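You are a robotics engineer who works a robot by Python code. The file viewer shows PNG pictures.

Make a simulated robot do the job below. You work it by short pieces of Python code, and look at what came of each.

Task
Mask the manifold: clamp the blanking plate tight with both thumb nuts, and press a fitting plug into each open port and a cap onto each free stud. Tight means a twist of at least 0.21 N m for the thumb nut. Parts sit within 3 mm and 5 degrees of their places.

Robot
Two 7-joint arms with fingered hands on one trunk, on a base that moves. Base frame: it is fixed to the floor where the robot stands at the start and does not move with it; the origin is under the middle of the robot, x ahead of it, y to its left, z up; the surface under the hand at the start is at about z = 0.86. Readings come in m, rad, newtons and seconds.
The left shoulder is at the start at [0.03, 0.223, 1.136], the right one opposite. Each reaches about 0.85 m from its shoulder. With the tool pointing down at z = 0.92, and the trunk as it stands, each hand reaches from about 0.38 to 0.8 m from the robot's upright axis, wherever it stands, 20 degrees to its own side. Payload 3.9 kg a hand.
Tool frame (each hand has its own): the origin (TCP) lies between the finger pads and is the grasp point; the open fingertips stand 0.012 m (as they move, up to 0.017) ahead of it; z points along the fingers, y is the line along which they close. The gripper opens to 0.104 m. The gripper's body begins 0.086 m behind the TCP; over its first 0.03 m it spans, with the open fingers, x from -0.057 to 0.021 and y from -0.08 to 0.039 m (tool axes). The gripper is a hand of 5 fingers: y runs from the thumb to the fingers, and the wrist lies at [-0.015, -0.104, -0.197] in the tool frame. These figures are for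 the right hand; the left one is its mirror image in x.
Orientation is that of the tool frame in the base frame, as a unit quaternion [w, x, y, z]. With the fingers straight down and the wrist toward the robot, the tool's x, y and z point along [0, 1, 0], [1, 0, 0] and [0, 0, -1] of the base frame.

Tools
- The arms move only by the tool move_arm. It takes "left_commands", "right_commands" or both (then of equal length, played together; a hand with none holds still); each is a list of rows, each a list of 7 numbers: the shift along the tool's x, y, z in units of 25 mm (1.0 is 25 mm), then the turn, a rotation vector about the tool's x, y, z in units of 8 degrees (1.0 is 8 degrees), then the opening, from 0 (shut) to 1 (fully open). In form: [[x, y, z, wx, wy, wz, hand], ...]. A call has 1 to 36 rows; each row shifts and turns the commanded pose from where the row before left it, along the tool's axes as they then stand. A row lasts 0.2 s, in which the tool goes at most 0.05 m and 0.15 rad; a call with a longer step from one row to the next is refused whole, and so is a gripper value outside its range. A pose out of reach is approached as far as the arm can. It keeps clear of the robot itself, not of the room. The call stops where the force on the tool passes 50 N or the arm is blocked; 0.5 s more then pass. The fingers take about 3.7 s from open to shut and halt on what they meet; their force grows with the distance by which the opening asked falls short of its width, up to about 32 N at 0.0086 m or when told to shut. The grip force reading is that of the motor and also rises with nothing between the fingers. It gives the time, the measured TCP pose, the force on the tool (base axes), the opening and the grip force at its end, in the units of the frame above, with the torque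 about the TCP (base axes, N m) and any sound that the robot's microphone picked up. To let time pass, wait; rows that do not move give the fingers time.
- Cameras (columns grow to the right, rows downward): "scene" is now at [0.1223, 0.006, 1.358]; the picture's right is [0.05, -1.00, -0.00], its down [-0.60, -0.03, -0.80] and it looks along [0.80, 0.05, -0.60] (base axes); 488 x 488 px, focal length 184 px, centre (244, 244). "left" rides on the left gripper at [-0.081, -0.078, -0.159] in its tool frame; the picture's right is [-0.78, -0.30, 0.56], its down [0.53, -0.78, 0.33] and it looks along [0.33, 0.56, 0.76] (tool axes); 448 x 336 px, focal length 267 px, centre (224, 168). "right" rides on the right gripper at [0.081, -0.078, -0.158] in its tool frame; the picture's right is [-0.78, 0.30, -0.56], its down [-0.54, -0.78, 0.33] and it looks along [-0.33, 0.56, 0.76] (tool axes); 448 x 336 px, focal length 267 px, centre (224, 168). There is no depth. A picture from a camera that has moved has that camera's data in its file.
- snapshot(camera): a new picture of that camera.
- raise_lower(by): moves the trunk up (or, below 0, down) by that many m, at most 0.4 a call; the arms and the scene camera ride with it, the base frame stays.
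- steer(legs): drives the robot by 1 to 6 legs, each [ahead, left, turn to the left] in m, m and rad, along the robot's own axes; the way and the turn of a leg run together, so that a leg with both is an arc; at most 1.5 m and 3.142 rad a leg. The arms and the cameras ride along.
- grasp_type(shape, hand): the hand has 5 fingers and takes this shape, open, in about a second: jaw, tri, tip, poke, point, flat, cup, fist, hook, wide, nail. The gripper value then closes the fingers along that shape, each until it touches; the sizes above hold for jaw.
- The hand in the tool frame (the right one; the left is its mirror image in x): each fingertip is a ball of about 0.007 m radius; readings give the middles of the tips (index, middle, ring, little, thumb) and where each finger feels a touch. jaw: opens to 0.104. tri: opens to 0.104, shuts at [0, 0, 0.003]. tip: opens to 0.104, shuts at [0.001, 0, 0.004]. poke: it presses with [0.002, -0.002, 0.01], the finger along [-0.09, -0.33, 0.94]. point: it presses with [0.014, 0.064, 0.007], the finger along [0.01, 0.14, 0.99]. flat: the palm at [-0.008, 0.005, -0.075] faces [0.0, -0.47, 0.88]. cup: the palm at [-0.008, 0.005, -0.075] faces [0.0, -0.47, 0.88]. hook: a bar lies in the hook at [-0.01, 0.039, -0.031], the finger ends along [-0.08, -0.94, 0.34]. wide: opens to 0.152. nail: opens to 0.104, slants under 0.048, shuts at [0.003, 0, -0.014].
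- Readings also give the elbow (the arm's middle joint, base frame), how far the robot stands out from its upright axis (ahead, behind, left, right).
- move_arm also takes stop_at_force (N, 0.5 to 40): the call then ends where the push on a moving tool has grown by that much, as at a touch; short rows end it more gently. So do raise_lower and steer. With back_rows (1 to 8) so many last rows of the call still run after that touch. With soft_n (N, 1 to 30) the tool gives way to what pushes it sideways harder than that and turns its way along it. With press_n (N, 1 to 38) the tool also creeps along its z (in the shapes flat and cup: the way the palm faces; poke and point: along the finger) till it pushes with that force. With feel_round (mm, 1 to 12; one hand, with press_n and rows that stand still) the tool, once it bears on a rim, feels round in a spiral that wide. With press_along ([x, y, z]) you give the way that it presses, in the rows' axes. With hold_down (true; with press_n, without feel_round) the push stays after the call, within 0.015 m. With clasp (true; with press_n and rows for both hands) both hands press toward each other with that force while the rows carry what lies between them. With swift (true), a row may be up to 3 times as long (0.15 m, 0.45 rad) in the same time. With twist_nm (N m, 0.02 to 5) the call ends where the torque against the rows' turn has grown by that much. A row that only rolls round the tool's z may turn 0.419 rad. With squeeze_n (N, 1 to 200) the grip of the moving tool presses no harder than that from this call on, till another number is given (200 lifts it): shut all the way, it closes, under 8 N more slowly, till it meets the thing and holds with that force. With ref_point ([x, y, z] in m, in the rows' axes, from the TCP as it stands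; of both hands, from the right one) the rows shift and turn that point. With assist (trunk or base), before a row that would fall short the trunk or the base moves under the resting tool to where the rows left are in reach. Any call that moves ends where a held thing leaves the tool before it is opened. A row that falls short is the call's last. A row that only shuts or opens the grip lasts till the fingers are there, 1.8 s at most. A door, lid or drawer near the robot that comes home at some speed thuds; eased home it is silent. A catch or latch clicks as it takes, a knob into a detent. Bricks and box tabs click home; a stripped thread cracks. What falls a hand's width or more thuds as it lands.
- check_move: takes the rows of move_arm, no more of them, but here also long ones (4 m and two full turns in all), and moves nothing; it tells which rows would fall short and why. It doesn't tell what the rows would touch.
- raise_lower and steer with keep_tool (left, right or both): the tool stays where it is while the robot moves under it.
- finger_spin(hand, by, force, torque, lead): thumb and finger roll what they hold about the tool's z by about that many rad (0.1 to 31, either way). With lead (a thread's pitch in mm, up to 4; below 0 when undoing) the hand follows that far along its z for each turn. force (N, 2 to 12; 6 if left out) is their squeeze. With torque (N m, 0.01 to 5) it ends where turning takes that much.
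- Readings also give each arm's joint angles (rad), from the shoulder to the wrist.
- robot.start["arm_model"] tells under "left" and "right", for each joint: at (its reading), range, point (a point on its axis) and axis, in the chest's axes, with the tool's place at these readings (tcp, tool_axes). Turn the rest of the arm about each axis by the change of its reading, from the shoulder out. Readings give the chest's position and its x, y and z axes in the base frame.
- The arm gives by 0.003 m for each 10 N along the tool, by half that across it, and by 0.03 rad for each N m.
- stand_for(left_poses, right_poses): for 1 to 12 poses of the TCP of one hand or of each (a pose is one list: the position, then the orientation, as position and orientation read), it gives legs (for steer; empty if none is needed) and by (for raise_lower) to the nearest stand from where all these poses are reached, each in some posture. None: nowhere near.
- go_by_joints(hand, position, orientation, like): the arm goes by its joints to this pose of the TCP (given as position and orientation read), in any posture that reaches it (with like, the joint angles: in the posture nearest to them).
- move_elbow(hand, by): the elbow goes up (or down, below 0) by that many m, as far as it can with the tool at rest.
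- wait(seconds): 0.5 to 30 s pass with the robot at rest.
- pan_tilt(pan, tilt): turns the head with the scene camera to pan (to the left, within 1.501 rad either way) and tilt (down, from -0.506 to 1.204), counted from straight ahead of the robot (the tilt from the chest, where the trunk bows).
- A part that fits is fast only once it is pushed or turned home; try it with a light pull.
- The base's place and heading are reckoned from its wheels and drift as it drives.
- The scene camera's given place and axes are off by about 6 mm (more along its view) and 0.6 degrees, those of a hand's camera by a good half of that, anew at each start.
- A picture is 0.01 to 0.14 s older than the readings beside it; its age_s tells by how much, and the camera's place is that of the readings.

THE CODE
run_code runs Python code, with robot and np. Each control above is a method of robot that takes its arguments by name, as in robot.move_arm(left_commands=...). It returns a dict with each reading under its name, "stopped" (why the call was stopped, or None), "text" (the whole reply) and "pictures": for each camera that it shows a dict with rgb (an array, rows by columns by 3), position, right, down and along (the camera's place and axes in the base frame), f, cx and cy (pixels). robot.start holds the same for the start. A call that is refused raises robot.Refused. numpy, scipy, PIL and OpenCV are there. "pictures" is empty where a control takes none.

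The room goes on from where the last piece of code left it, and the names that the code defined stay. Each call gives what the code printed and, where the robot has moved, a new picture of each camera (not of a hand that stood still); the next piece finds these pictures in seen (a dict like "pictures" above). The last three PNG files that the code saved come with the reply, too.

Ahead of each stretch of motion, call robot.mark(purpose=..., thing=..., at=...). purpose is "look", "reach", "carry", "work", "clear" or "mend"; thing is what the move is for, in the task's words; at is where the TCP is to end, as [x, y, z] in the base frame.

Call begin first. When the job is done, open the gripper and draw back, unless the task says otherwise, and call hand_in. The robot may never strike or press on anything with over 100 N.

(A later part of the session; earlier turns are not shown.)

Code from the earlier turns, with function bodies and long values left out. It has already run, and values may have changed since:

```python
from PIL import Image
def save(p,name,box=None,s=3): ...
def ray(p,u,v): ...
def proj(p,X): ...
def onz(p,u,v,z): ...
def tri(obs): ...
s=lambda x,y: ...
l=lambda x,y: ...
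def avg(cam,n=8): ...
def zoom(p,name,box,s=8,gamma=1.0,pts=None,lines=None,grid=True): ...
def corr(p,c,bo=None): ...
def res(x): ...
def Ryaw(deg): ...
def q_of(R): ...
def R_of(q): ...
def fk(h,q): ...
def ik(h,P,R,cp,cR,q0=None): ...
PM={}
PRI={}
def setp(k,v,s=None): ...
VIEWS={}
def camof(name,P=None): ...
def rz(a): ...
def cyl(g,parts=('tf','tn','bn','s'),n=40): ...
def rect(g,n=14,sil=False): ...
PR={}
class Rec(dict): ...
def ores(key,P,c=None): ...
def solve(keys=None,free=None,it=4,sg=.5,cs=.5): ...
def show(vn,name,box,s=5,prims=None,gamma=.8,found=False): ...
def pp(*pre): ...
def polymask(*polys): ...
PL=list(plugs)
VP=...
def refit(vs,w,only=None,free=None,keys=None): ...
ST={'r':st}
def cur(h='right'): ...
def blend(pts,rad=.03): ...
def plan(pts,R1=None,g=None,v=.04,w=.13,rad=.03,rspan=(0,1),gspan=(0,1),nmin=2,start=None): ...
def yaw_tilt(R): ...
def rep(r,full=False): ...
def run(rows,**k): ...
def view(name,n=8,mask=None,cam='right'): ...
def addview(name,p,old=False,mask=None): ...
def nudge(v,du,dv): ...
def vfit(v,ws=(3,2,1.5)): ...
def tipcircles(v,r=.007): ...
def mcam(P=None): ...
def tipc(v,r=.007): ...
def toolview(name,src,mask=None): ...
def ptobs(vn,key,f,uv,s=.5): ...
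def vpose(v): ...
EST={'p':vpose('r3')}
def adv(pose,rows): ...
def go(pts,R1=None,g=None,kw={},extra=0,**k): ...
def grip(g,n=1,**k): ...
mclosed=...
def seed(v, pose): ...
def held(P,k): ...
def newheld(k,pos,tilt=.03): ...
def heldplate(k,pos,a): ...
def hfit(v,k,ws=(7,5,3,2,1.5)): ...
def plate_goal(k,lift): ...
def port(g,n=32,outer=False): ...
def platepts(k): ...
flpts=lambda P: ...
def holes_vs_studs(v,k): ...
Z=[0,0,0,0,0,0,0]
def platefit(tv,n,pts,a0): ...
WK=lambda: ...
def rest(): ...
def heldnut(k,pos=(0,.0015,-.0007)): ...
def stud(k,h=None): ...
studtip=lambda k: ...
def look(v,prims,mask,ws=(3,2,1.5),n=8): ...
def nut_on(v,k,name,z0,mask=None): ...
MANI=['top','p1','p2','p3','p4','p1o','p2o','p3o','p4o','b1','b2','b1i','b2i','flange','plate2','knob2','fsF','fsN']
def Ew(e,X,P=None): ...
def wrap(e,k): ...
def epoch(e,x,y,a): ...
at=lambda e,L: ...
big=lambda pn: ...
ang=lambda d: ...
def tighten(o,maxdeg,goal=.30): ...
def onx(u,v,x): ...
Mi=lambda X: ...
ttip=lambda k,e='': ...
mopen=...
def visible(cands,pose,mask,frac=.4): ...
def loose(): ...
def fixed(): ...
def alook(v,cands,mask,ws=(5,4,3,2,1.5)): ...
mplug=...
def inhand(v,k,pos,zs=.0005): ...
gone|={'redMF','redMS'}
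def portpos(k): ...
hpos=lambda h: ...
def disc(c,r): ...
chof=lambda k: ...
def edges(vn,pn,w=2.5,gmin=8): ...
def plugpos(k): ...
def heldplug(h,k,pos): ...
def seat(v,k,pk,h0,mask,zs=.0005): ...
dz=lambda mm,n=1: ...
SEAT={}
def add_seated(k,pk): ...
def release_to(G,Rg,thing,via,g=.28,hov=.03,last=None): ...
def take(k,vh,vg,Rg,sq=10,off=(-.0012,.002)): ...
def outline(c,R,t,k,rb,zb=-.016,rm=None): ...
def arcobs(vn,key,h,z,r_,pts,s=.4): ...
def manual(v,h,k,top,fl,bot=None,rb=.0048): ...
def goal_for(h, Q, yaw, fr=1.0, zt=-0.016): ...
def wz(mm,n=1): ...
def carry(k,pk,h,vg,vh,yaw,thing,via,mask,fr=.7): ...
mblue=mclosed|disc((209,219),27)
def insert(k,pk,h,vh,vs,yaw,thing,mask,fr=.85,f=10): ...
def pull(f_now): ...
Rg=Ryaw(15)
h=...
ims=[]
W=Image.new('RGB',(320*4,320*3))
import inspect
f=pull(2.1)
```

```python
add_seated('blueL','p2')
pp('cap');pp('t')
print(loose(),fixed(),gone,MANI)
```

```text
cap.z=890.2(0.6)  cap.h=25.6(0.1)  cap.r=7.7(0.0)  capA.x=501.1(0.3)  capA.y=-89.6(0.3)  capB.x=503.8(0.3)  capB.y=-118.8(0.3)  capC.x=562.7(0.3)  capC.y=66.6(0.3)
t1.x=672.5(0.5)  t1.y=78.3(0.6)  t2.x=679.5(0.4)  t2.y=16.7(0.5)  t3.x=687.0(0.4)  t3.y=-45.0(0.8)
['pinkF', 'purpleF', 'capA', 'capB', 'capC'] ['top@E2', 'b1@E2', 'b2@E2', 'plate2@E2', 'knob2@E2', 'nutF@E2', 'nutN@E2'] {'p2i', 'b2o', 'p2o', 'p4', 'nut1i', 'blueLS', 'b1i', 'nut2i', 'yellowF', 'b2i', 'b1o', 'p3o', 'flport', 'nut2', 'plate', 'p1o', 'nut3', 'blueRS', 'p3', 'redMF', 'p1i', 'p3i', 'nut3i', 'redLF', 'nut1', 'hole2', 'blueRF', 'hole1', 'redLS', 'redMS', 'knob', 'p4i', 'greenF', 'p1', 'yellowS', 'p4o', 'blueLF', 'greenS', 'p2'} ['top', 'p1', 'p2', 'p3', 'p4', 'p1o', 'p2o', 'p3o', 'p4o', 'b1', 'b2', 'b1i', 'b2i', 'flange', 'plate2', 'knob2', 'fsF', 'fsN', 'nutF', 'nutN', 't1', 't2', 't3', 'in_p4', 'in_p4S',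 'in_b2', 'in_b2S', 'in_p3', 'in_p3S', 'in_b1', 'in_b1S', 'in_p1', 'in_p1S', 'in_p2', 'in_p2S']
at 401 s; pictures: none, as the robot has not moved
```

```python
for k in ('p1','p2','p3','p4','b1','b2'): print(k,portpos(k))
for k in ('t1','t2','t3'): print(k,ttip(k,'E2')(PM))
pp('b.');pp('green');pp('st');pp('pg');pp('fl.');pp('mat')
for k in PL: print(k,plugpos(k))
EST['p']=(vpose('r69')[0]+[0,0,.001],vpose('r69')[1])
cappos=lambda k:np.array([PM[k+'.x'],PM[k+'.y'],PM['cap.z']])
for k,yaws in (('capC',(10,20,30,40)),('capA',(-10,0,10,20)),('capB',(-10,0,10,20))):
    for yw in yaws:
        rows=plan([EST['p'][0]+[0,0,.05],cappos(k)+[0,0,.12],cappos(k)-[0,0,.005]],Ryaw(yw),.3,start=EST['p'])
        r=robot.check_move(right_commands=rows);print(k,yw,r['text'][:260])
```

```text
p1 [0.7064 0.1137 0.9586]
p2 [0.7166 0.0525 0.9586]
p3 [ 0.7266 -0.0087  0.9586]
p4 [ 0.7369 -0.0699  0.9586]
b1 [0.628  0.0601 0.9173]
b2 [ 0.6457 -0.0484  0.9173]
t1 [0.6758 0.0764 0.9807]
t2 [0.6854 0.0151 0.9807]
t3 [ 0.6957 -0.0462  0.9807]
b.z=916.0(0.6)  b.h=37.4(0.1)  b.dz=1.3(0.1)
green.x=565.5(0.3)  green.y=112.3(0.3)  green.zt=904.4(0.2)  green.zf=880.5(0.2)  green.rf=13.9(0.0)  green.rs=6.8(0.1)
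st.h=22.0(1.7)  st.r=3.7(0.0)  stem.h=23.1(0.1)  stem.rt=6.2(0.0)  stem.r=7.0(0.0)
pg.zf=881.0(0.6)
fl.t=2.7(0.1)

pink [0.5732 0.0318 0.881 ]
yellow [ 0.5761 -0.0447  0.881 ]
green [0.5655 0.1123 0.881 ]
blueR [ 0.5249 -0.0253  0.881 ]
blueL [0.4826 0.2796 0.881 ]
redM [0.5075 0.0657 0.881 ]
redL [0.5545 0.2543 0.881 ]
purple [0.508 0.149 0.881]
capC 10 every row is in reach
right fingertips at the last pose, as now bent (base frame): [[0.571, 0.079, 0.883], [0.575, 0.06, 0.883], [0.563, 0.042, 0.952], [0.564, 0.03, 0.958], [0.551, 0.065, 0.884]]
capC 20 every row is in reach
right fingertips at the last pose, as now bent (base frame): [[0.569, 0.08, 0.883], [0.576, 0.062, 0.883], [0.567, 0.043, 0.952], [0.57, 0.031, 0.958], [0.551, 0.063, 0.884]]
capC 30 every row is in reach
right fingertips at the last pose, as now bent (base frame): [[0.566, 0.081, 0.883], [0.577, 0.065, 0.883], [0.571, 0.044, 0.952], [0.576, 0.033, 0.958], [0.552, 0.061, 0.884]]
capC 40 every row is in reach
right fingertips at the last pose, as now bent (base frame): [[0.564, 0.081, 0.883], [0.577, 0.067, 0.883], [0.575, 0.046, 0.952], [0.582, 0.036, 0.958], [0.554, 0.06, 0.884]]
capA -10 every row is in reach
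right fingertips at the last pose, as now bent (base frame): [[0.512, -0.081, 0.884], [0.509, -0.1, 0.884], [0.492, -0.112, 0.953], [0.488, -0.124, 0.959], [0.488, -0.087, 0.884]]
capA 0 every row is in reach
right fingertips at the last pose, as now bent (base frame): [[0.51, -0.079, 0.883], [0.511, -0.098, 0.883], [0.496, -0.113, 0.952], [0.495, -0.125, 0.958], [0.488, -0.089, 0.884]]
capA 10 every row is in reach
right fingertips at the last pose, as now bent (base frame): [[0.508, -0.077, 0.883], [0.512, -0.096, 0.884], [0.5, -0.114, 0.953], [0.501, -0.126, 0.959], [0.488, -0.091, 0.884]]
capA 20 every row is in reach
right fingertips at the last pose, as now bent (base frame): [[0.506, -0.076, 0.883], [0.513, -0.094, 0.884], [0.504, -0.113, 0.953], [0.508, -0.125, 0.959], [0.489, -0.093, 0.884]]
capB -10 every row is in reach
right fingertips at the last pose, as now bent (base frame): [[0.514, -0.11, 0.884], [0.512, -0.129, 0.884], [0.494, -0.142, 0.953], [0.491, -0.153, 0.959], [0.491, -0.116, 0.885]]
capB 0 every row is in reach
right fingertips at the last pose, as now bent (base frame): [[0.513, -0.108, 0.883], [0.514, -0.127, 0.884], [0.498, -0.143, 0.953], [0.497, -0.155, 0.959], [0.491, -0.118, 0.884]]
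capB 10 every row is in reach
right fingertips at the last pose, as now bent (base frame): [[0.511, -0.107, 0.884], [0.515, -0.125, 0.884], [0.503, -0.143, 0.953], [0.504, -0.155, 0.959], [0.491, -0.12, 0.885]]
capB 20 every row is in reach
right fingertips at the last pose, as now bent (base frame): [[0.509, -0.105, 0.884], [0.516, -0.123, 0.884], [0.507, -0.143, 0.953], [0.51, -0.154, 0.959], [0.491, -0.122, 0.885]]
at 401 s; pictures: scene
```

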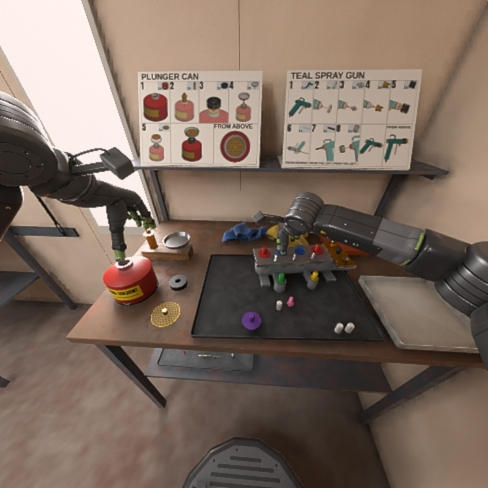

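```python
RgC=Ryaw(31);G=cappos('capC')-RgC@[-.0008,.001,0]-[0,0,.0035]
p0=EST['p'][0]
release_to(G,RgC,'white cap',[p0+[0,0,.055],np.r_[G[:2],1.015]],g=.28,hov=.04,last='blue plug')
t_,Rt=alook('r70',loose()+at('E2',['top','b1','b2','in_b1','in_b2']),mopen)
print('cap in tool',Rt.T@(cappos('capC')-t_))
show('r70','a.png',(0,0,448,336),2.5)
```

```text
time_s: 403.4 | position: [0.7146, 0.0523, 0.973] | force: [0.8, -0.2, 0.0] | mean force: [0.9, 0.31, 0.0] | ft_torque: [-0.01, -0.05, -0.04] | gripper_width: 0.0296 | finger_force: 0.1 | fingertips: [[0.0097, 0.0215, 0.0034], [-0.0076, 0.0227, 0.0032], [-0.0258, -0.007, -0.0565], [-0.0358, -0.0087, -0.0622], [-0.0001, -0.0217, 0.0027]] | joint angles: [1.686, 0.485, -1.529, 1.511, -2.138, 1.304, -2.053] | elbow: [0.4316, -0.2092, 1.1481] | right joints allow a turn about the tool's z of: [1.745, -0.698] | stands out: [0.675, 0.392, 0.553, 0.425] | chest position: [0.0914, 0.1483, 1.1383] | yaw,tilt (np.float64(0.02), array([ 2.03, -0.89]))
time_s: 406.7 | position: [0.5621, 0.0658, 0.9269] | force: [0.3, -0.3, 0.0] | ft_torque: [-0.02, 0.02, 0.0] | gripper_width: 0.0297 | finger_force: 0.0 | fingertips: [[0.0097, 0.0215, 0.0034], [-0.0092, 0.0225, 0.0028], [-0.0256, -0.007, -0.0552], [-0.0358, -0.0083, -0.062], [-0.0001, -0.0217, 0.0027]] | joint angles: [1.562, 0.761, -1.511, 2.072, -2.1, 1.162, -2.271] | elbow: [0.3812, -0.2859, 1.1173] | right joints allow a turn about the tool's z of: [5.76, -0.349] | stands out: [0.522, 0.392, 0.553, 0.499] | chest position: [0.0919, 0.1489, 1.1375] | yaw,tilt (np.float64(30.67), array([ 0.03, -0.41]))
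  est [0.5615 0.0668 0.9267] read-est mm [ 0.6 -1.   0.2]
['purpleF', 'capC', 'top@E2', 'b2@E2']
r70 fit 0.12 [0.5611 0.0668 0.927 ] (np.float64(30.53), array([-0.17, -0.38])) seen-est mm [-0.4  0.1  0.3]
cap in tool [-0.0009  0.0015  0.0368]
at 407 s; pictures: scene, right, a.png
```

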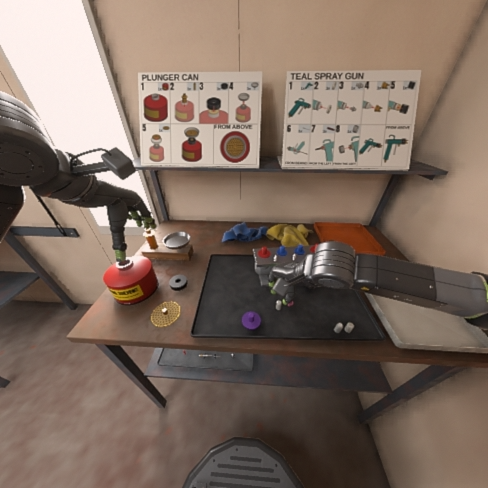

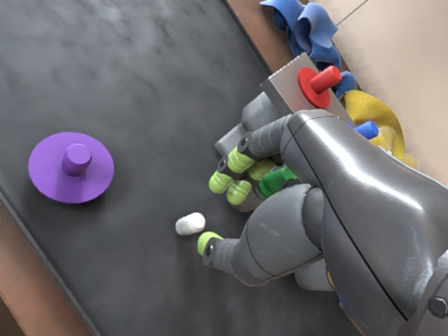

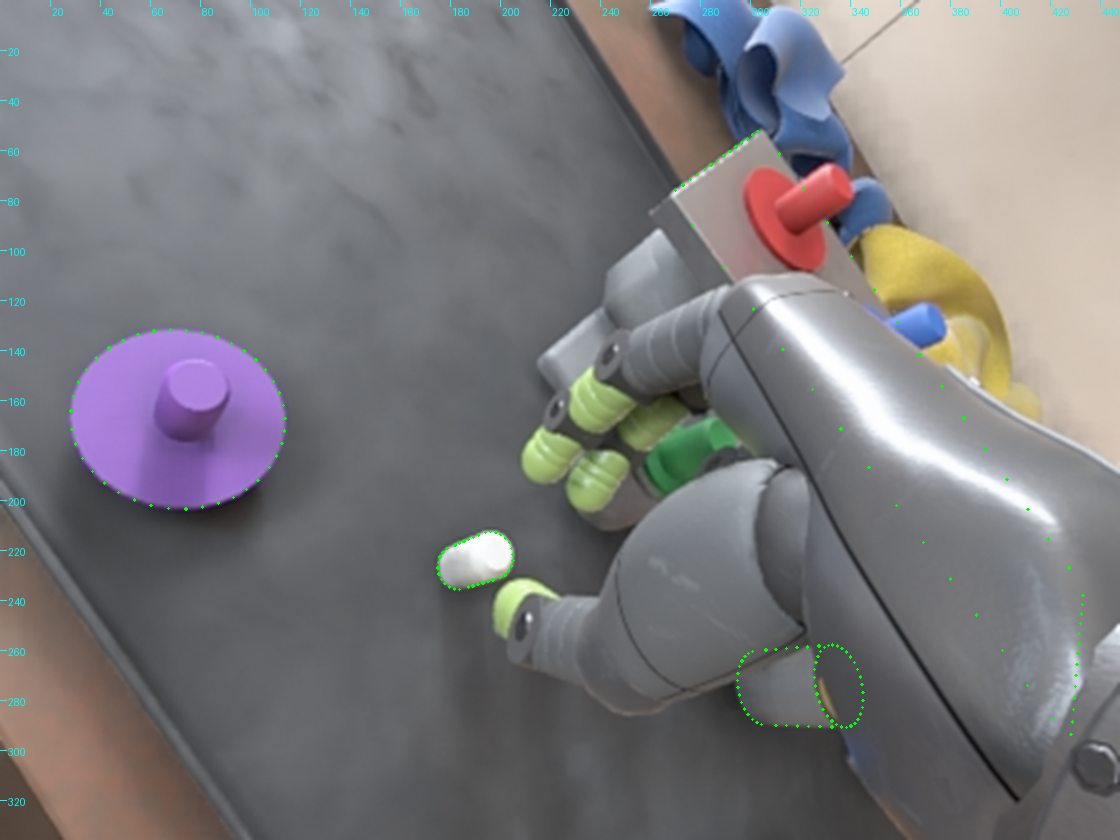

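```python
def heldcap(h,pos):
    newheld(h,pos)
    PR[h+'C']=cyl(lambda P:(0,0,-P['cap.h'],0,P['cap.r'],*held(P,h)),('tf','bn','s'),40)
def capinhand(v,pos,mask,zs=.0007):
    n=v[1:];toolview('T'+n,v,mask);heldcap('h'+n,pos);PRI[f'h{n}.z']=(pos[2],zs);VP['T'+n]=[f'h{n}C']
    e=hfit('T'+n,'h'+n,(3,2.5,2,1.5,1.5));print('held fit',round(e,2));pp(f'h{n}.');return 'h'+n
solve(WK());EST['p']=vpose('r70');G=cappos('capC')-RgC@[-.0008,.001,0]-[0,0,.0035]
go([G+[0,0,.022],G],RgC,v=.005,kw=dict(stop_at_force=3))
if not ST['r']['stopped']:
    grip(0,4,squeeze_n=10)
    gone.add('capC')
    t_,Rt=alook('r71',loose()+at('E2',['top','b1','b2']),mclosed);o=Rt.T@(cappos('capC')-t_);print('cap in tool',o)
    show('r71','a.png',(165,165,265,265),9,prims=['capC'],gamma=1.)
```

```text
time_s: 409.0 | position: [0.5608, 0.0683, 0.8897] | force: [0.9, -0.2, -0.4] | ft_torque: [-0.01, 0.01, 0.05] | gripper_width: 0.0297 | finger_force: 0.1 | fingertips: [[0.0097, 0.0215, 0.0034], [-0.0092, 0.0225, 0.0028], [-0.0256, -0.007, -0.0552], [-0.0358, -0.0083, -0.062], [-0.0001, -0.0217, 0.0027]] | joint angles: [1.484, 0.764, -1.548, 2.065, -2.204, 1.098, -2.255] | elbow: [0.3787, -0.287, 1.0959] | right joints allow a turn about the tool's z of: [5.585, -0.349] | stands out: [0.522, 0.392, 0.553, 0.499] | chest position: [0.0919, 0.1489, 1.1375] | yaw,tilt (np.float64(31.08), array([0.21, 0.14]))
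  est [0.5615 0.067  0.8869] read-est mm [-0.7  1.3  2.8]
time_s: 411.6 | position: [0.5608, 0.0682, 0.8897] | force: [-1.1, -0.3, -0.2] | mean force: [0.03, 0.07, 0.01] | ft_torque: [0.02, 0.03, 0.0] | gripper_width: 0.0069 | finger_force: 9.3 | fingertips: [[0.0079, 0.008, 0.0042], [-0.009, 0.0105, 0.0042], [-0.0248, -0.0061, -0.0643], [-0.0369, -0.0055, -0.0702], [0.0004, -0.0108, 0.0025]] | touch: [[0.0052, 0.0056, 0.0021], [-0.0063, 0.0068, 0.0026], -, -, [0.0001, -0.0052, 0.0016]] | joint angles: [1.484, 0.764, -1.548, 2.065, -2.204, 1.098, -2.255] | elbow: [0.3787, -0.2872, 1.0954] | right joints allow a turn about the tool's z of: [5.585, -0.349] | stands out: [0.515, 0.392, 0.553, 0.499] | chest position: [0.0919, 0.1489, 1.1375] | yaw,tilt (np.float64(31.08), array([0.21, 0.14]))
['purpleF', 'top@E2']
r71 fit 0.13 [0.5608 0.0674 0.8895] (np.float64(31.03), array([0.26, 0.07])) seen-est mm [-0.7  0.4  2.6]
cap in tool [-0.0015  0.0014 -0.0009]
at 412 s; pictures: scene, right, a.png
```

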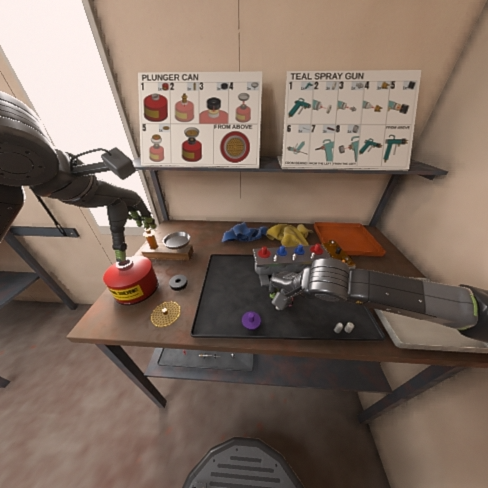

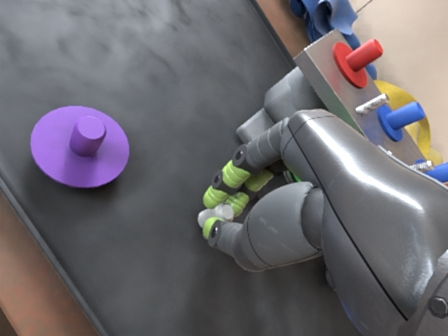

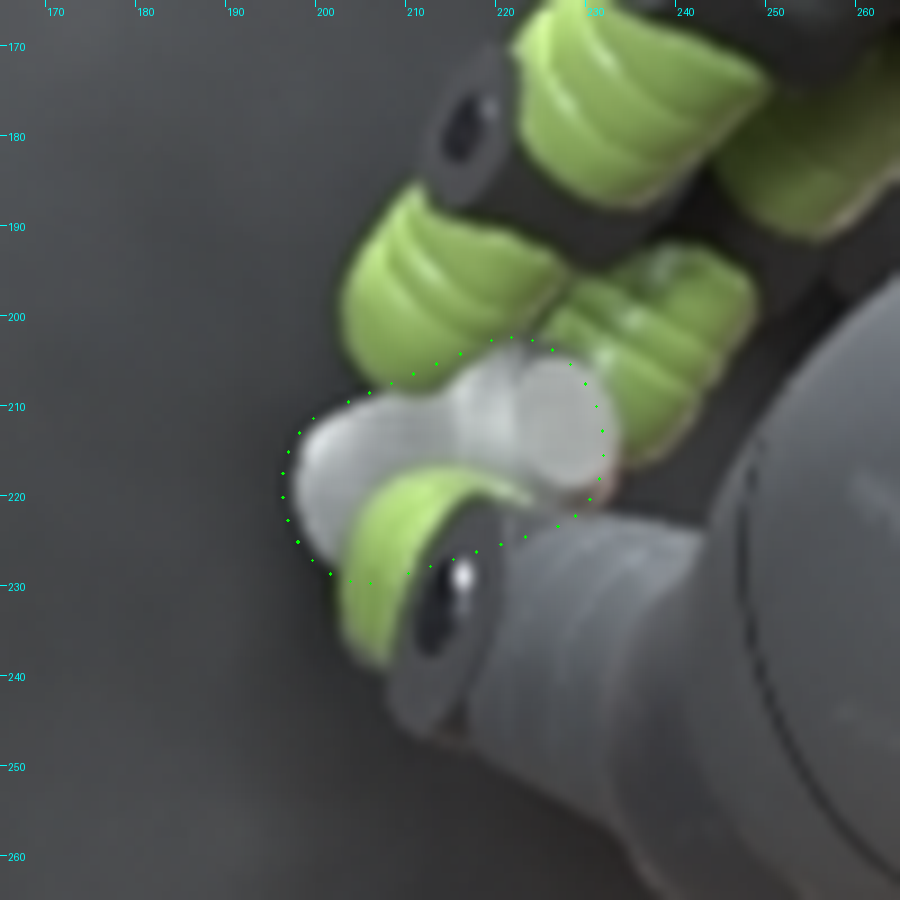

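```python
import cv2
def polymask(*polys):
    m=np.ones((336,448),np.uint8)
    for q in polys: cv2.fillPoly(m,[np.array(q,np.int32)],0)
    return m.astype(bool)
mcap=polymask([(185,203),(204,207),(206,211),(205,218),(201,226),(198,232),(185,232)],[(217,205),(221,197),(240,200),(238,219),(228,221),(219,214)])
print(type(mplug),mplug.dtype)
def circ(r):
    T=np.array(r['right_fingertips'])[[0,1,4]];A=2*(T[:2,:2]-T[2,:2]);b=(T[:2,:2]**2).sum(1)-(T[2,:2]**2).sum();c=np.linalg.solve(A,b);return c,np.linalg.norm(T[2,:2]-c)
print(circ(ST['r']))
h=capinhand('r71',o,mcap,zs=.001)
show('T71','a.png',(185,190,245,240),14,gamma=1.)
show('T71','b.png',(185,190,245,240),14,gamma=1.,found=True)
zoom(VIEWS['r70']['p'],'c.png',(165,200,215,245),14,1.5)
```

```text
<class 'numpy.ndarray'> bool
(array([-0.0018,  0.001 ]), np.float64(0.011963501307291022))
held fit 0.13
h71.x=-2.9(0.6)  h71.y=1.5(0.6)  h71.z=-1.0(0.9)  h71.rx=-11.9(14.5)  h71.ry=15.6(12.9)
at 412 s; pictures: a.png, b.png, c.png
```

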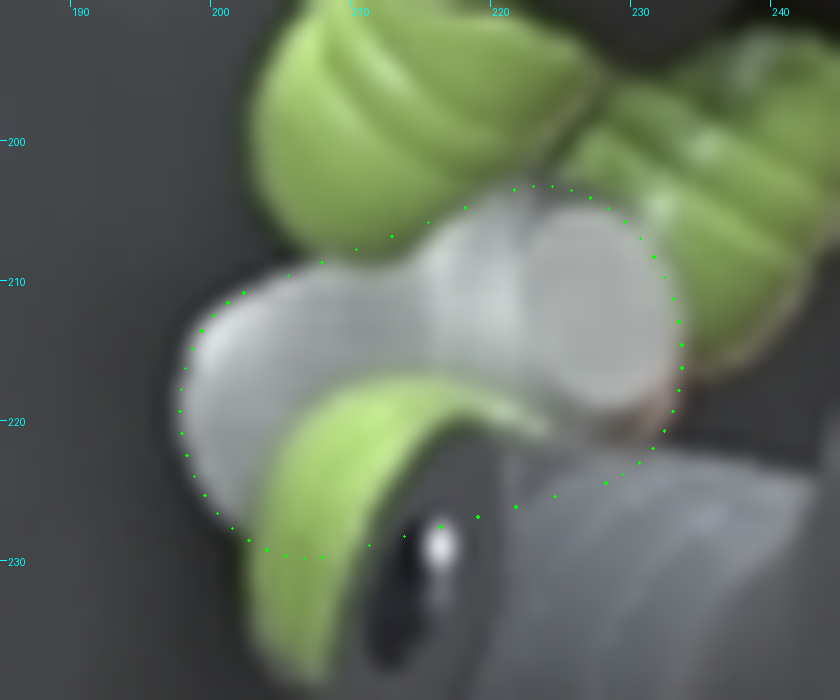

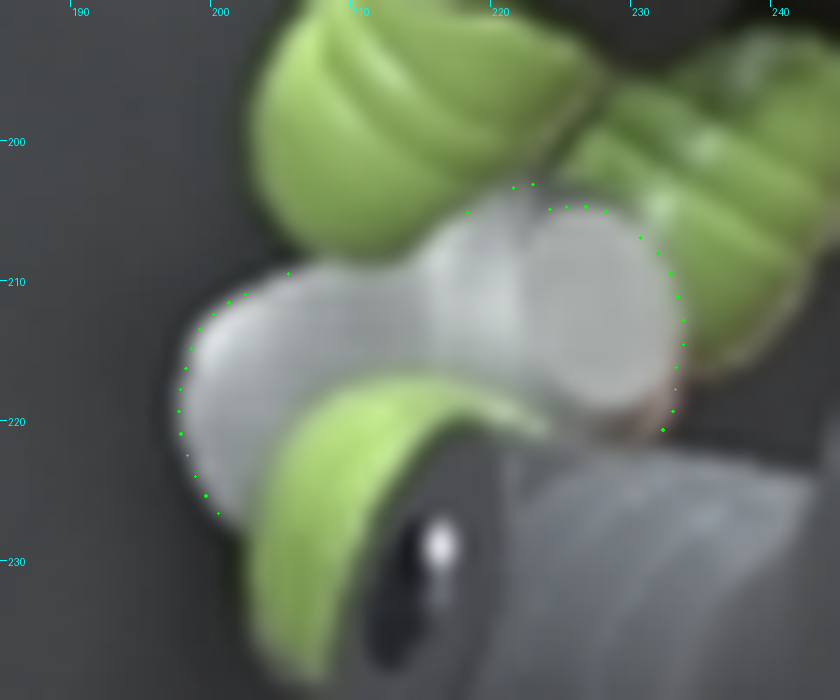

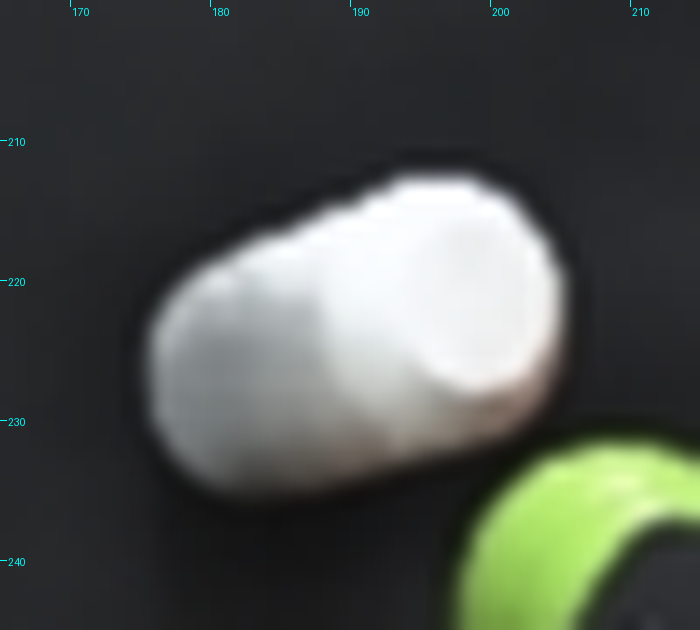

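```python
def studtip(k): return ttip(k,'E2')(PM)
def carrycap(k,h,vg,vh,yaw,via,mask,fr=.6):
    assert ST['r']['right_finger_force']>4 and abs(PM[h+'.rx'])<.15 and abs(PM[h+'.ry'])<.15
    Q=studtip(k);B,Rq=goal_for(h,Q,yaw,fr,zt=-PM['cap.h']);EST['p']=vpose(vg);p0=EST['p'][0]
    robot.mark(purpose='carry',thing='white cap',at=[float(x) for x in B-[0,0,.021]])
    go(via(p0,B)+[B+[0,0,.011]],Rq,0,rad=.05,rspan=(.3,.9),v=.03,extra=1)
    t_,Rt=alook(vh,fixed()+at('E2',list(SEAT)),mask);print('stud in tool',Rt.T@(Q-t_))
    show(vh,'a.png',(0,0,448,336),2.5)
    show(vh,'b.png',(150,180,250,270),10,prims=[k+'@E2'],gamma=1.)
carrycap('t1',h,'r71','r72',9,lambda p0,B:[p0+[0,0,.07],np.r_[p0[0]+.04,p0[1]+.003,1.04],B+[0,0,.038]],mclosed|disc((210,218),17))
```

```text
time_s: 414.0 | position: [0.6755, 0.0785, 1.014] | force: [-1.0, -0.4, 0.6] | ft_torque: [-0.01, 0.01, 0.01] | gripper_width: 0.0064 | finger_force: 9.4 | fingertips: [[0.0094, 0.0085, 0.0032], [-0.0093, 0.0116, 0.0037], [-0.0243, -0.0041, -0.0662], [-0.037, -0.0066, -0.0712], [0.0, -0.0104, 0.003]] | touch: [[0.0051, 0.0052, 0.0041], [-0.0056, 0.0082, 0.0018], -, -, [-0.0007, -0.0048, 0.002]] | joint angles: [1.749, 0.496, -1.473, 1.606, -2.005, 1.354, -2.155] | elbow: [0.4254, -0.2134, 1.1661] | right joints allow a turn about the tool's z of: [1.92, -0.524] | stands out: [0.63, 0.392, 0.553, 0.428] | chest position: [0.0926, 0.1489, 1.1383] | yaw,tilt (np.float64(9.08), array([-0.12, -0.5 ]))
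  est [0.6738 0.0791 1.0165] read-est mm [ 1.7 -0.6 -2.5]
Traceback (most recent call last):
  File "code8", line 23, in make
    o=g(PM);x,y,z0,z1,r=o[:5]
  File "code46", line 4, in <lambda>
    PR[k]=cyl(lambda P,k=k,s_=s_:(*studtip(s_)(P)[:2],P[k+'.z']-.01,P[k+'.z'],P['nut.r']),('tf','bn'),40);MANI.append(k);wrap('E1',k)
                                   ~~~~~~~^^^^
  File "code97", line 1, in studtip
    def studtip(k): return ttip(k,'E2')(PM)
                           ~~~~~~~~~~~~^^^^
  File "code64", line 12, in <lambda>
    ttip=lambda k,e='':(lambda P:Ew(e,np.array([P[k+'.x'],P[k+'.y'],P['m.z']+P['st.h']]),P))
                                                ~^^^^^^^^
KeyError: 'fsF.x'
at 414 s; pictures: scene, right
```

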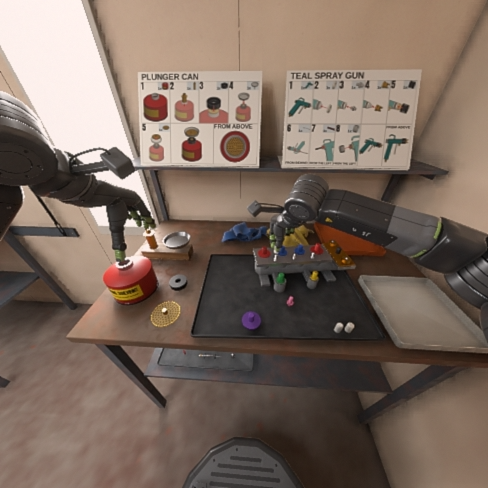

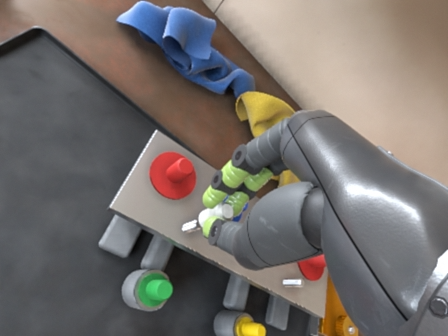

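```python
studtip=lambda k:(lambda P:rz(P['m.a'])@[P[k+'.u'],P[k+'.w'],P['fs.ht']]+[P['f.x'],P['f.y'],P['f.z']])
def polymask(*polys):
    m=np.zeros((336,448),np.uint8)
    for p_ in polys: cv2.fillPoly(m,[np.array(p_,np.int32)],1)
    return m>0
def freetip(k): return ttip(k,'E2')(PM)
mcarry=mclosed|disc((210,218),17)
def hoverlook(k,h,vh):
    Q=freetip(k)
    t_,Rt=alook(vh,fixed()+at('E2',list(SEAT)),mcarry);print('stud in tool',Rt.T@(Q-t_))
    h2=capinhand(vh,hpos(h),mcap);tip=t_+Rt@(held(PM,h2)[0]@[0,0,-PM['cap.h']]+hpos(h2));print('mouth-stud mm',np.round((tip-Q)*1000,1),'tilt',np.round(np.degrees((Rt@held(PM,h2)[0])[:2,2]),1))
    show(vh,'a.png',(80,110,380,336),3.6,prims=VP[vh]+at('E2',['t1','t2','t3']))
    show(vh,'b.png',(170,190,245,250),13,prims=[k+'@E2'],gamma=1.3)
    show('T'+vh[1:],'c.png',(170,190,245,250),13,gamma=1.3);return h2
def carrycap(k,h,vg,vh,yaw,via,fr=.6):
    assert ST['r']['right_finger_force']>4 and abs(PM[h+'.rx'])<.15 and abs(PM[h+'.ry'])<.15
    Q=freetip(k);B,Rq=goal_for(h,Q,yaw,fr,zt=-PM['cap.h']);EST['p']=vpose(vg);p0=EST['p'][0]
    robot.mark(purpose='carry',thing='white cap',at=[float(x) for x in B-[0,0,.021]])
    go(via(p0,B)+[B+[0,0,.012]],Rq,0,rad=.05,rspan=(.3,.9),v=.03,extra=1)
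    return hoverlook(k,h,vh)
h2=hoverlook('t1',h,'r72')
```

```text
['top@E2', 'b1@E2', 'b2@E2', 'plate2@E2', 'in_b2@E2', 'in_b1@E2', 'in_p1@E2']
r72 fit 0.25 [0.6755 0.079  1.0151] (np.float64(9.03), array([-0.27, -0.43])) seen-est mm [ 1.7 -0.1 -1.4]
stud in tool [-0.0022  0.0001  0.0342]
held fit 0.14
h72.x=-2.6(0.4)  h72.y=1.9(0.5)  h72.z=-0.9(0.7)  h72.rx=-20.1(14.4)  h72.ry=-16.8(12.6)
mouth-stud mm [ 2.5 -0.4  9.5] tilt [-1.   1.2]
at 414 s; pictures: a.png, b.png, c.png
```

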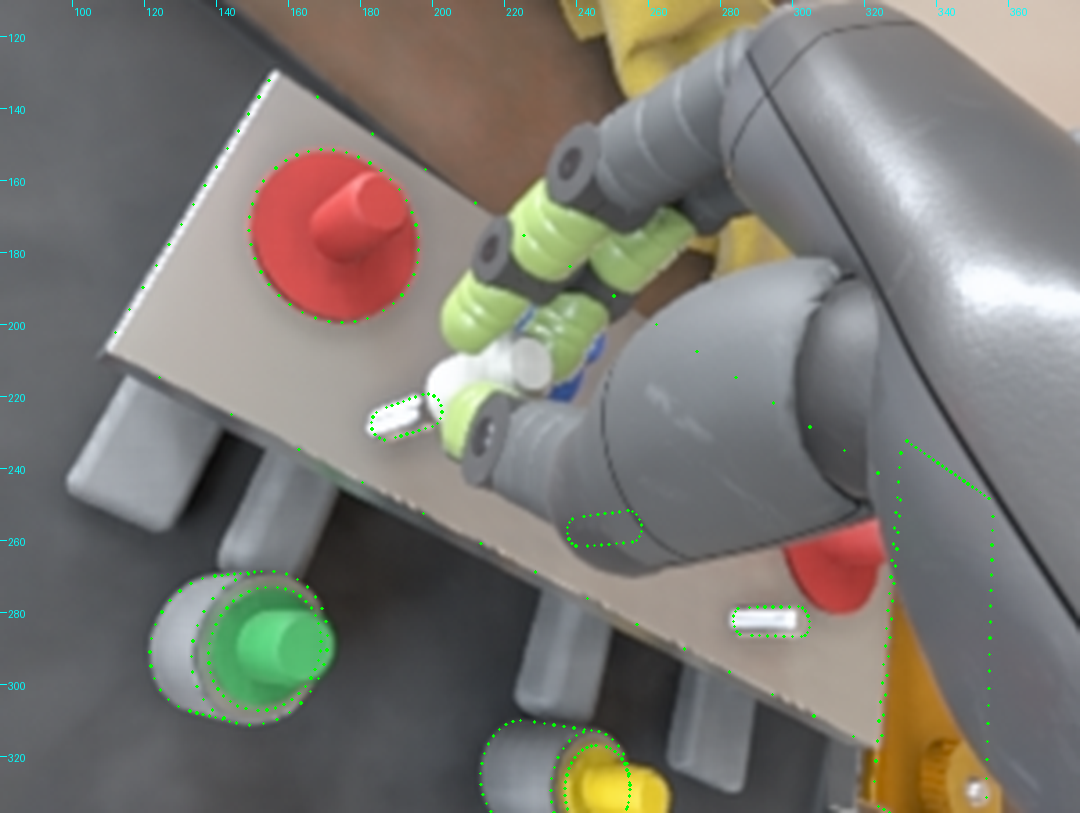

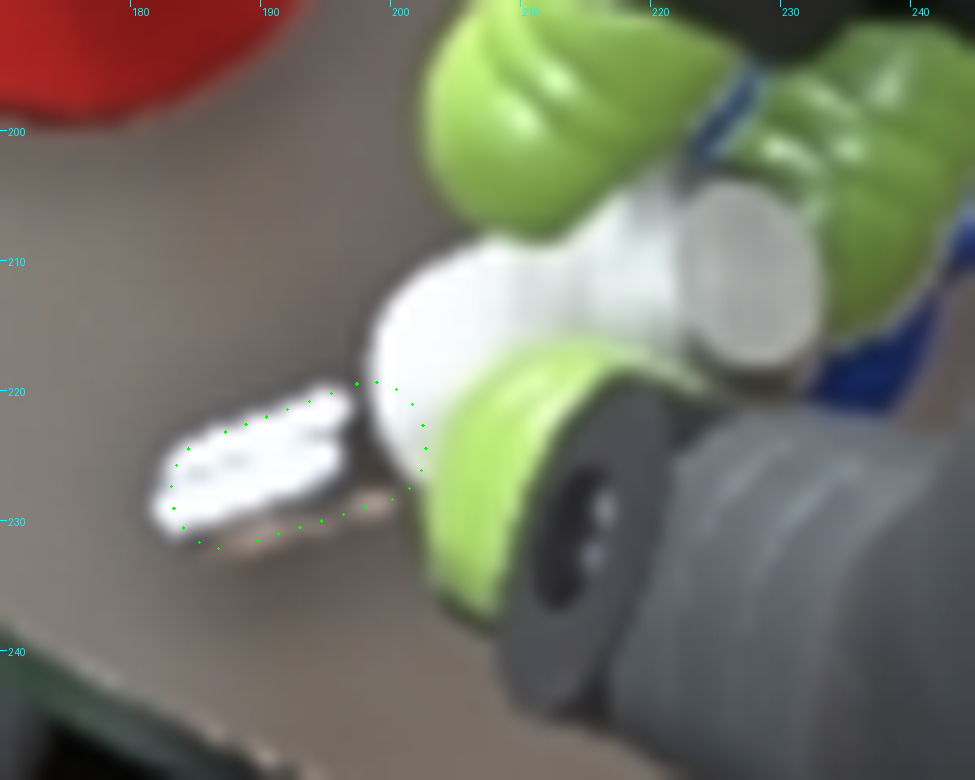

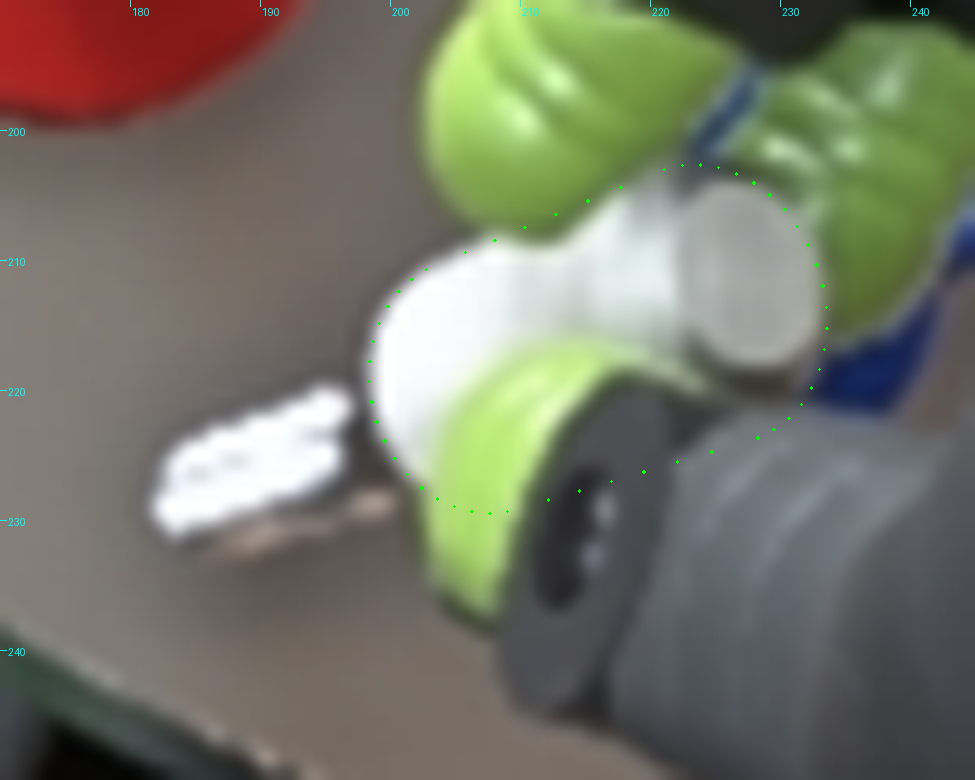

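```python
def presscap(k,h,vh,vs,yaw,fr=.7,f=10):
    Q=freetip(k)+[0,.0005,0];B,Rq=goal_for(h,Q,yaw,fr,zt=-PM['cap.h']);EST['p']=vpose(vh)
    robot.mark(purpose='work',thing='white cap',at=[float(x) for x in B-[0,0,.021]])
    rows=plan([B+[0,0,.004]],Rq,0,start=EST['p'],nmin=3)
    rows+=plan([B-[0,0,.011]],Rq,0,start=adv(EST['p'],rows),v=.0025)
    r=run(rows,stop_at_force=3)
    if not r['stopped']:
        EST['p']=adv(EST['p'],rows);r=run(plan([B-[0,0,.028]],Rq,0,start=EST['p'],v=.0022),stop_at_force=f)
    EST['p']=cur()
    t_,Rt=alook(vs,fixed()+at('E2',list(SEAT)),mcarry);print('stud in tool',Rt.T@(Q-t_))
    h2=capinhand(vs,hpos(h),mcap,zs=.002);tip=t_+Rt@(held(PM,h2)[0]@[0,0,-PM['cap.h']]+hpos(h2));print('mouth-stud mm',np.round((tip-Q)*1000,1))
    show(vs,'b.png',(170,180,255,250),12,prims=[k+'@E2'],gamma=1.3);return r
r=presscap('t1',h2,'r72','r73',9)
```

```text
time_s: 416.5 | position: [0.6722, 0.0798, 1.0018] | force: [-0.1, -0.7, -1.0] | ft_torque: [0.01, -0.05, 0.02] | gripper_width: 0.0064 | finger_force: 10.3 | fingertips: [[0.0094, 0.0085, 0.0032], [-0.0083, 0.0119, 0.0031], [-0.0243, -0.0041, -0.0662], [-0.037, -0.0066, -0.0712], [0.0, -0.0104, 0.003]] | touch: [[0.0048, 0.0056, 0.0028], [-0.006, 0.0083, 0.0045], -, -, [0.0, -0.0054, 0.0014]] | joint angles: [1.723, 0.506, -1.478, 1.62, -2.014, 1.333, -2.142] | elbow: [0.4264, -0.2143, 1.16] | right joints allow a turn about the tool's z of: [1.92, -0.524] | stands out: [0.628, 0.392, 0.553, 0.431] | chest position: [0.0926, 0.149, 1.1383] | stopped in row 10 (right hand): the force on the tool changed by as much as was asked; the commanded pose now lies on the row's line, as far along as the tool got | yaw,tilt (np.float64(9.09), array([-0.76,  0.35]))
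['top@E2', 'b1@E2', 'b2@E2', 'in_b2@E2', 'in_b1@E2', 'in_p1@E2']
r73 fit 0.25 [0.6729 0.0799 1.001 ] (np.float64(9.07), array([-0.82,  0.32])) seen-est mm [ 0.7  0.1 -0.8]
stud in tool [-0.0034  0.0027  0.0201]
held fit 0.18
h73.x=-3.5(0.9)  h73.y=2.4(0.9)  h73.z=-0.1(1.4)  h73.rx=-10.9(17.3)  h73.ry=-14.4(15.6)
mouth-stud mm [ 0.  -0.5 -5.4]
at 416 s; pictures: scene, right, b.png
```

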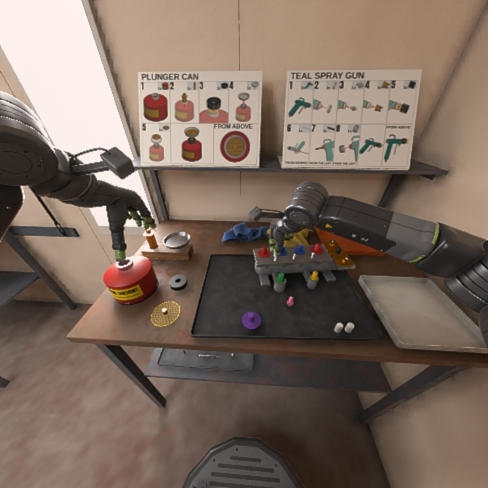

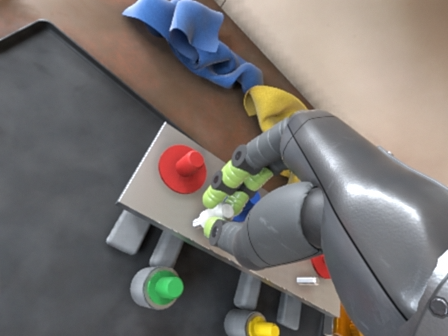

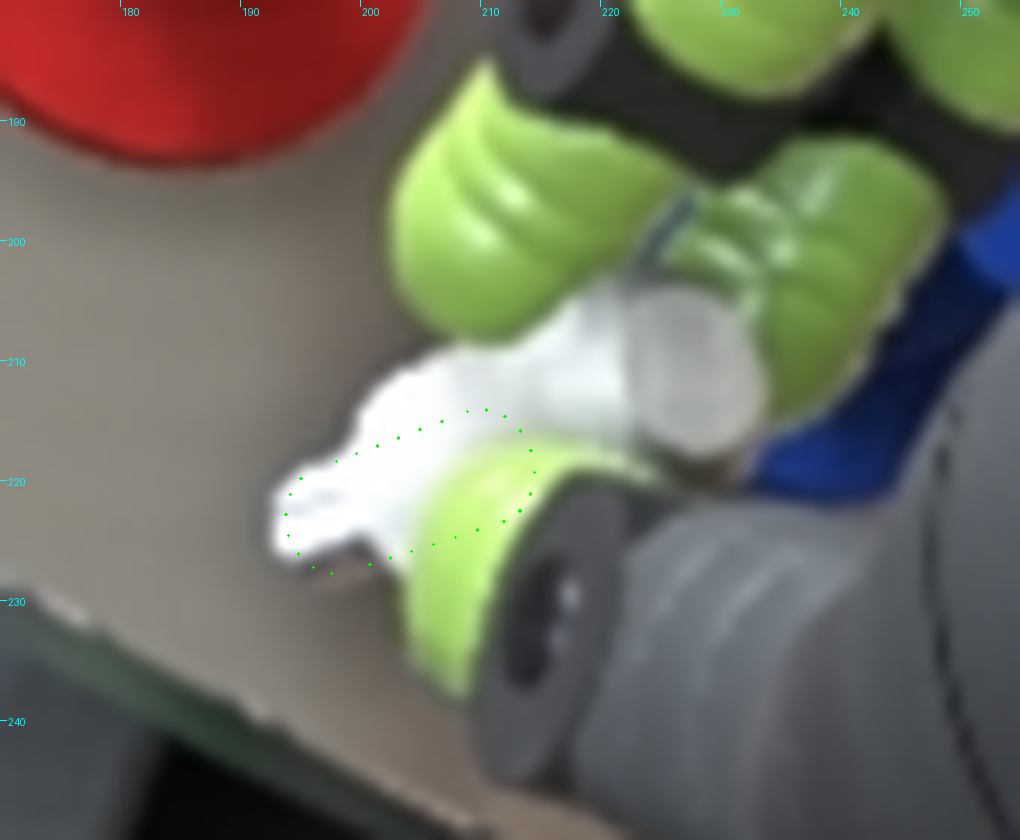

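```python
def afterlook(k,h,vs):
    Q=freetip(k)+[0,.0005,0];EST['p']=cur()
    t_,Rt=alook(vs,fixed()+at('E2',list(SEAT)),mcarry);print('stud in tool',Rt.T@(Q-t_))
    h2=capinhand(vs,hpos(h),mcap,zs=.002);tip=t_+Rt@(held(PM,h2)[0]@[0,0,-PM['cap.h']]+hpos(h2));print('mouth-stud mm',np.round((tip-Q)*1000,1))
    show(vs,'b.png',(170,180,255,250),12,prims=[k+'@E2'],gamma=1.3)
r=run(wz(23,12),stop_at_force=9)
afterlook('t1','h72','r74')
```

```text
time_s: 419.4 | position: [0.6727, 0.0795, 0.982] | force: [2.2, -3.3, 6.6] | ft_torque: [0.0, -0.06, -0.01] | gripper_width: 0.006 | finger_force: 10.2 | fingertips: [[0.0088, 0.007, 0.0039], [-0.0098, 0.0127, 0.0045], [-0.0243, -0.0041, -0.0662], [-0.037, -0.0066, -0.0712], [-0.0002, -0.0095, 0.0034]] | touch: [[0.0056, 0.0044, 0.003], [-0.0059, 0.008, 0.0052], -, -, [-0.0001, -0.0051, 0.0025]] | joint angles: [1.691, 0.511, -1.496, 1.635, -2.054, 1.307, -2.117] | elbow: [0.4267, -0.2156, 1.1496] | right joints allow a turn about the tool's z of: [2.094, -0.524] | stands out: [0.628, 0.392, 0.553, 0.432] | chest position: [0.0921, 0.1485, 1.1383] | yaw,tilt (np.float64(8.92), array([-0.42,  0.21]))
['top@E2', 'b1@E2', 'b2@E2', 'in_b2@E2', 'in_b1@E2', 'in_p1@E2']
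r74 fit 0.26 [0.6725 0.0797 0.9816] (np.float64(9.0), array([-0.65,  0.45])) seen-est mm [-0.2  0.2 -0.4]
stud in tool [-0.003   0.0029  0.0006]
held fit 0.13
h74.x=-4.8(0.9)  h74.y=2.6(0.9)  h74.z=-0.5(1.5)  h74.rx=-28.0(16.5)  h74.ry=2.9(16.4)
mouth-stud mm [  0.4  -1.4 -24.5]
at 419 s; pictures: scene, right, b.png
```

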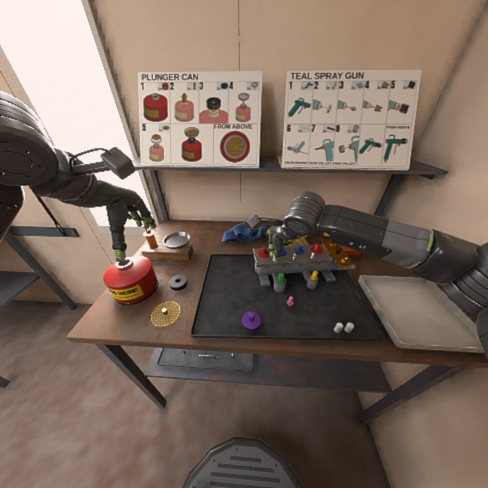

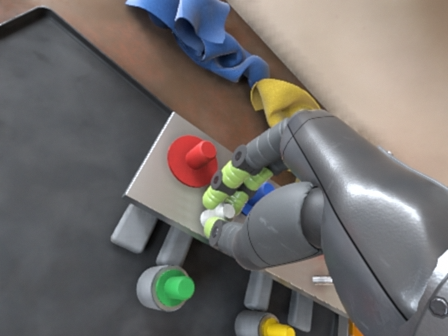

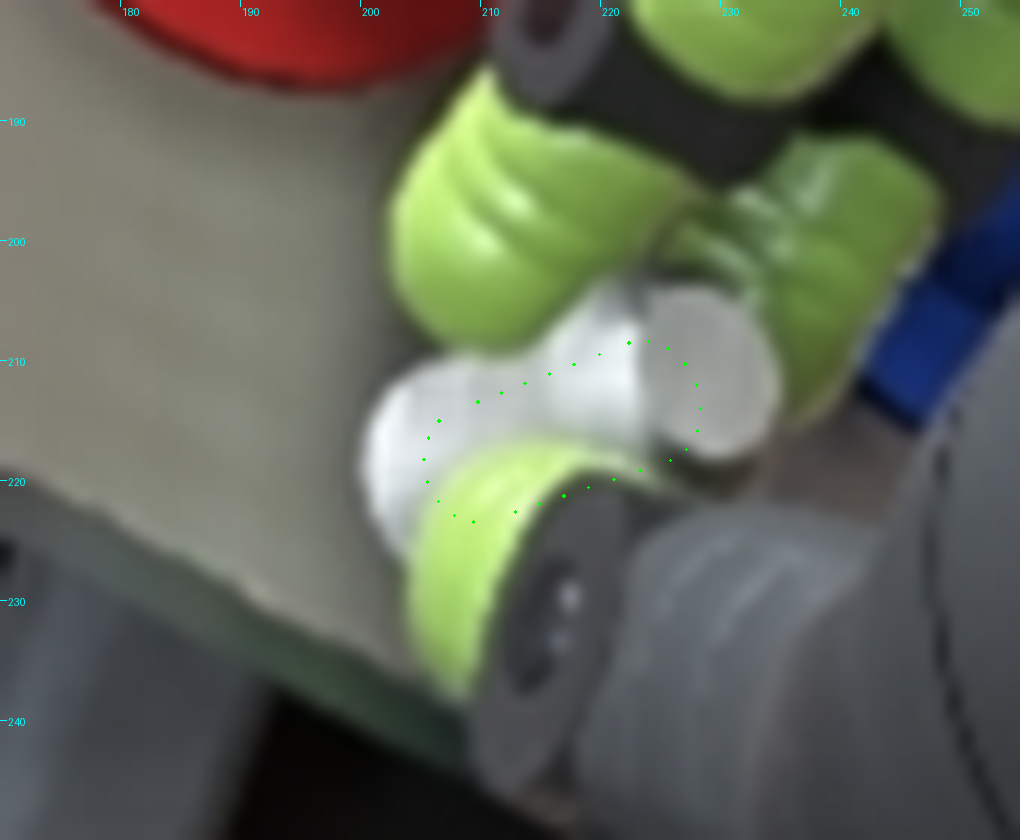

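```python
print(r['text'][-400:]); print([k for k in r])
R_=cur()[1]
d=R_.T@np.array([.0005,-.0008,-.004])/.025/4
r=run([[*map(float,d),0,0,0,0]]*4+[Z],stop_at_force=7)
```

```text
7]
right_elbow: [0.4267, -0.2156, 1.1496]
right joints allow a turn about the tool's z of: [2.094, -0.524]
trunk travel left (down, up): [-0.252, 0.139]
robot x, y, heading: [0.098, 0.1483, 0.005]
stands out: [0.628, 0.392, 0.553, 0.432]
chest position: [0.0921, 0.1485, 1.1383]
chest axes: [[0.9974, 0.0037, -0.0723], [-0.0038, 1.0, -0.0002], [0.0723, 0.0005, 0.9974]]
head pan, tilt: [0.054, 0.574]
['stopped', 'text', 'time_s', 'left_position', 'left_orientation', 'left_force', 'left_ft_torque', 'left_gripper_width', 'left_finger_force', 'left_shape', 'left_fingertips', 'left_joint angles', 'left_elbow', 'right_position', 'right_orientation', 'right_force', 'right_ft_torque', 'right_gripper_width', 'right_finger_force', 'right_shape', 'right_fingertips', 'right_touch', 'right_joint angles', 'right_elbow', "right joints allow a turn about the tool's z of", 'trunk travel left (down, up)', 'robot x, y, heading', 'stands out', 'chest position', 'chest axes', 'head pan, tilt', 'pictures']
time_s: 420.6 | position: [0.6738, 0.0799, 0.9781] | force: [0.6, -2.5, 9.9] | ft_torque: [-0.04, -0.06, 0.02] | gripper_width: 0.007 | finger_force: 9.9 | fingertips: [[0.0093, 0.0068, 0.003], [-0.0099, 0.0113, 0.0033], [-0.0243, -0.0041, -0.0662], [-0.037, -0.0066, -0.0712], [0.0002, -0.011, 0.0024]] | touch: [[0.0043, 0.0038, 0.0026], [-0.0058, 0.0085, 0.0055], -, -, [0.0, -0.0054, 0.0032]] | joint angles: [1.688, 0.511, -1.497, 1.634, -2.058, 1.3, -2.119] | elbow: [0.4268, -0.2175, 1.1474] | right joints allow a turn about the tool's z of: [2.094, -0.524] | stands out: [0.628, 0.393, 0.553, 0.432] | chest position: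 [0.0898, 0.1488, 1.1366] | heard: snap | yaw,tilt (np.float64(8.92), array([-0.35,  0.3 ]))
at 421 s; pictures: scene
```

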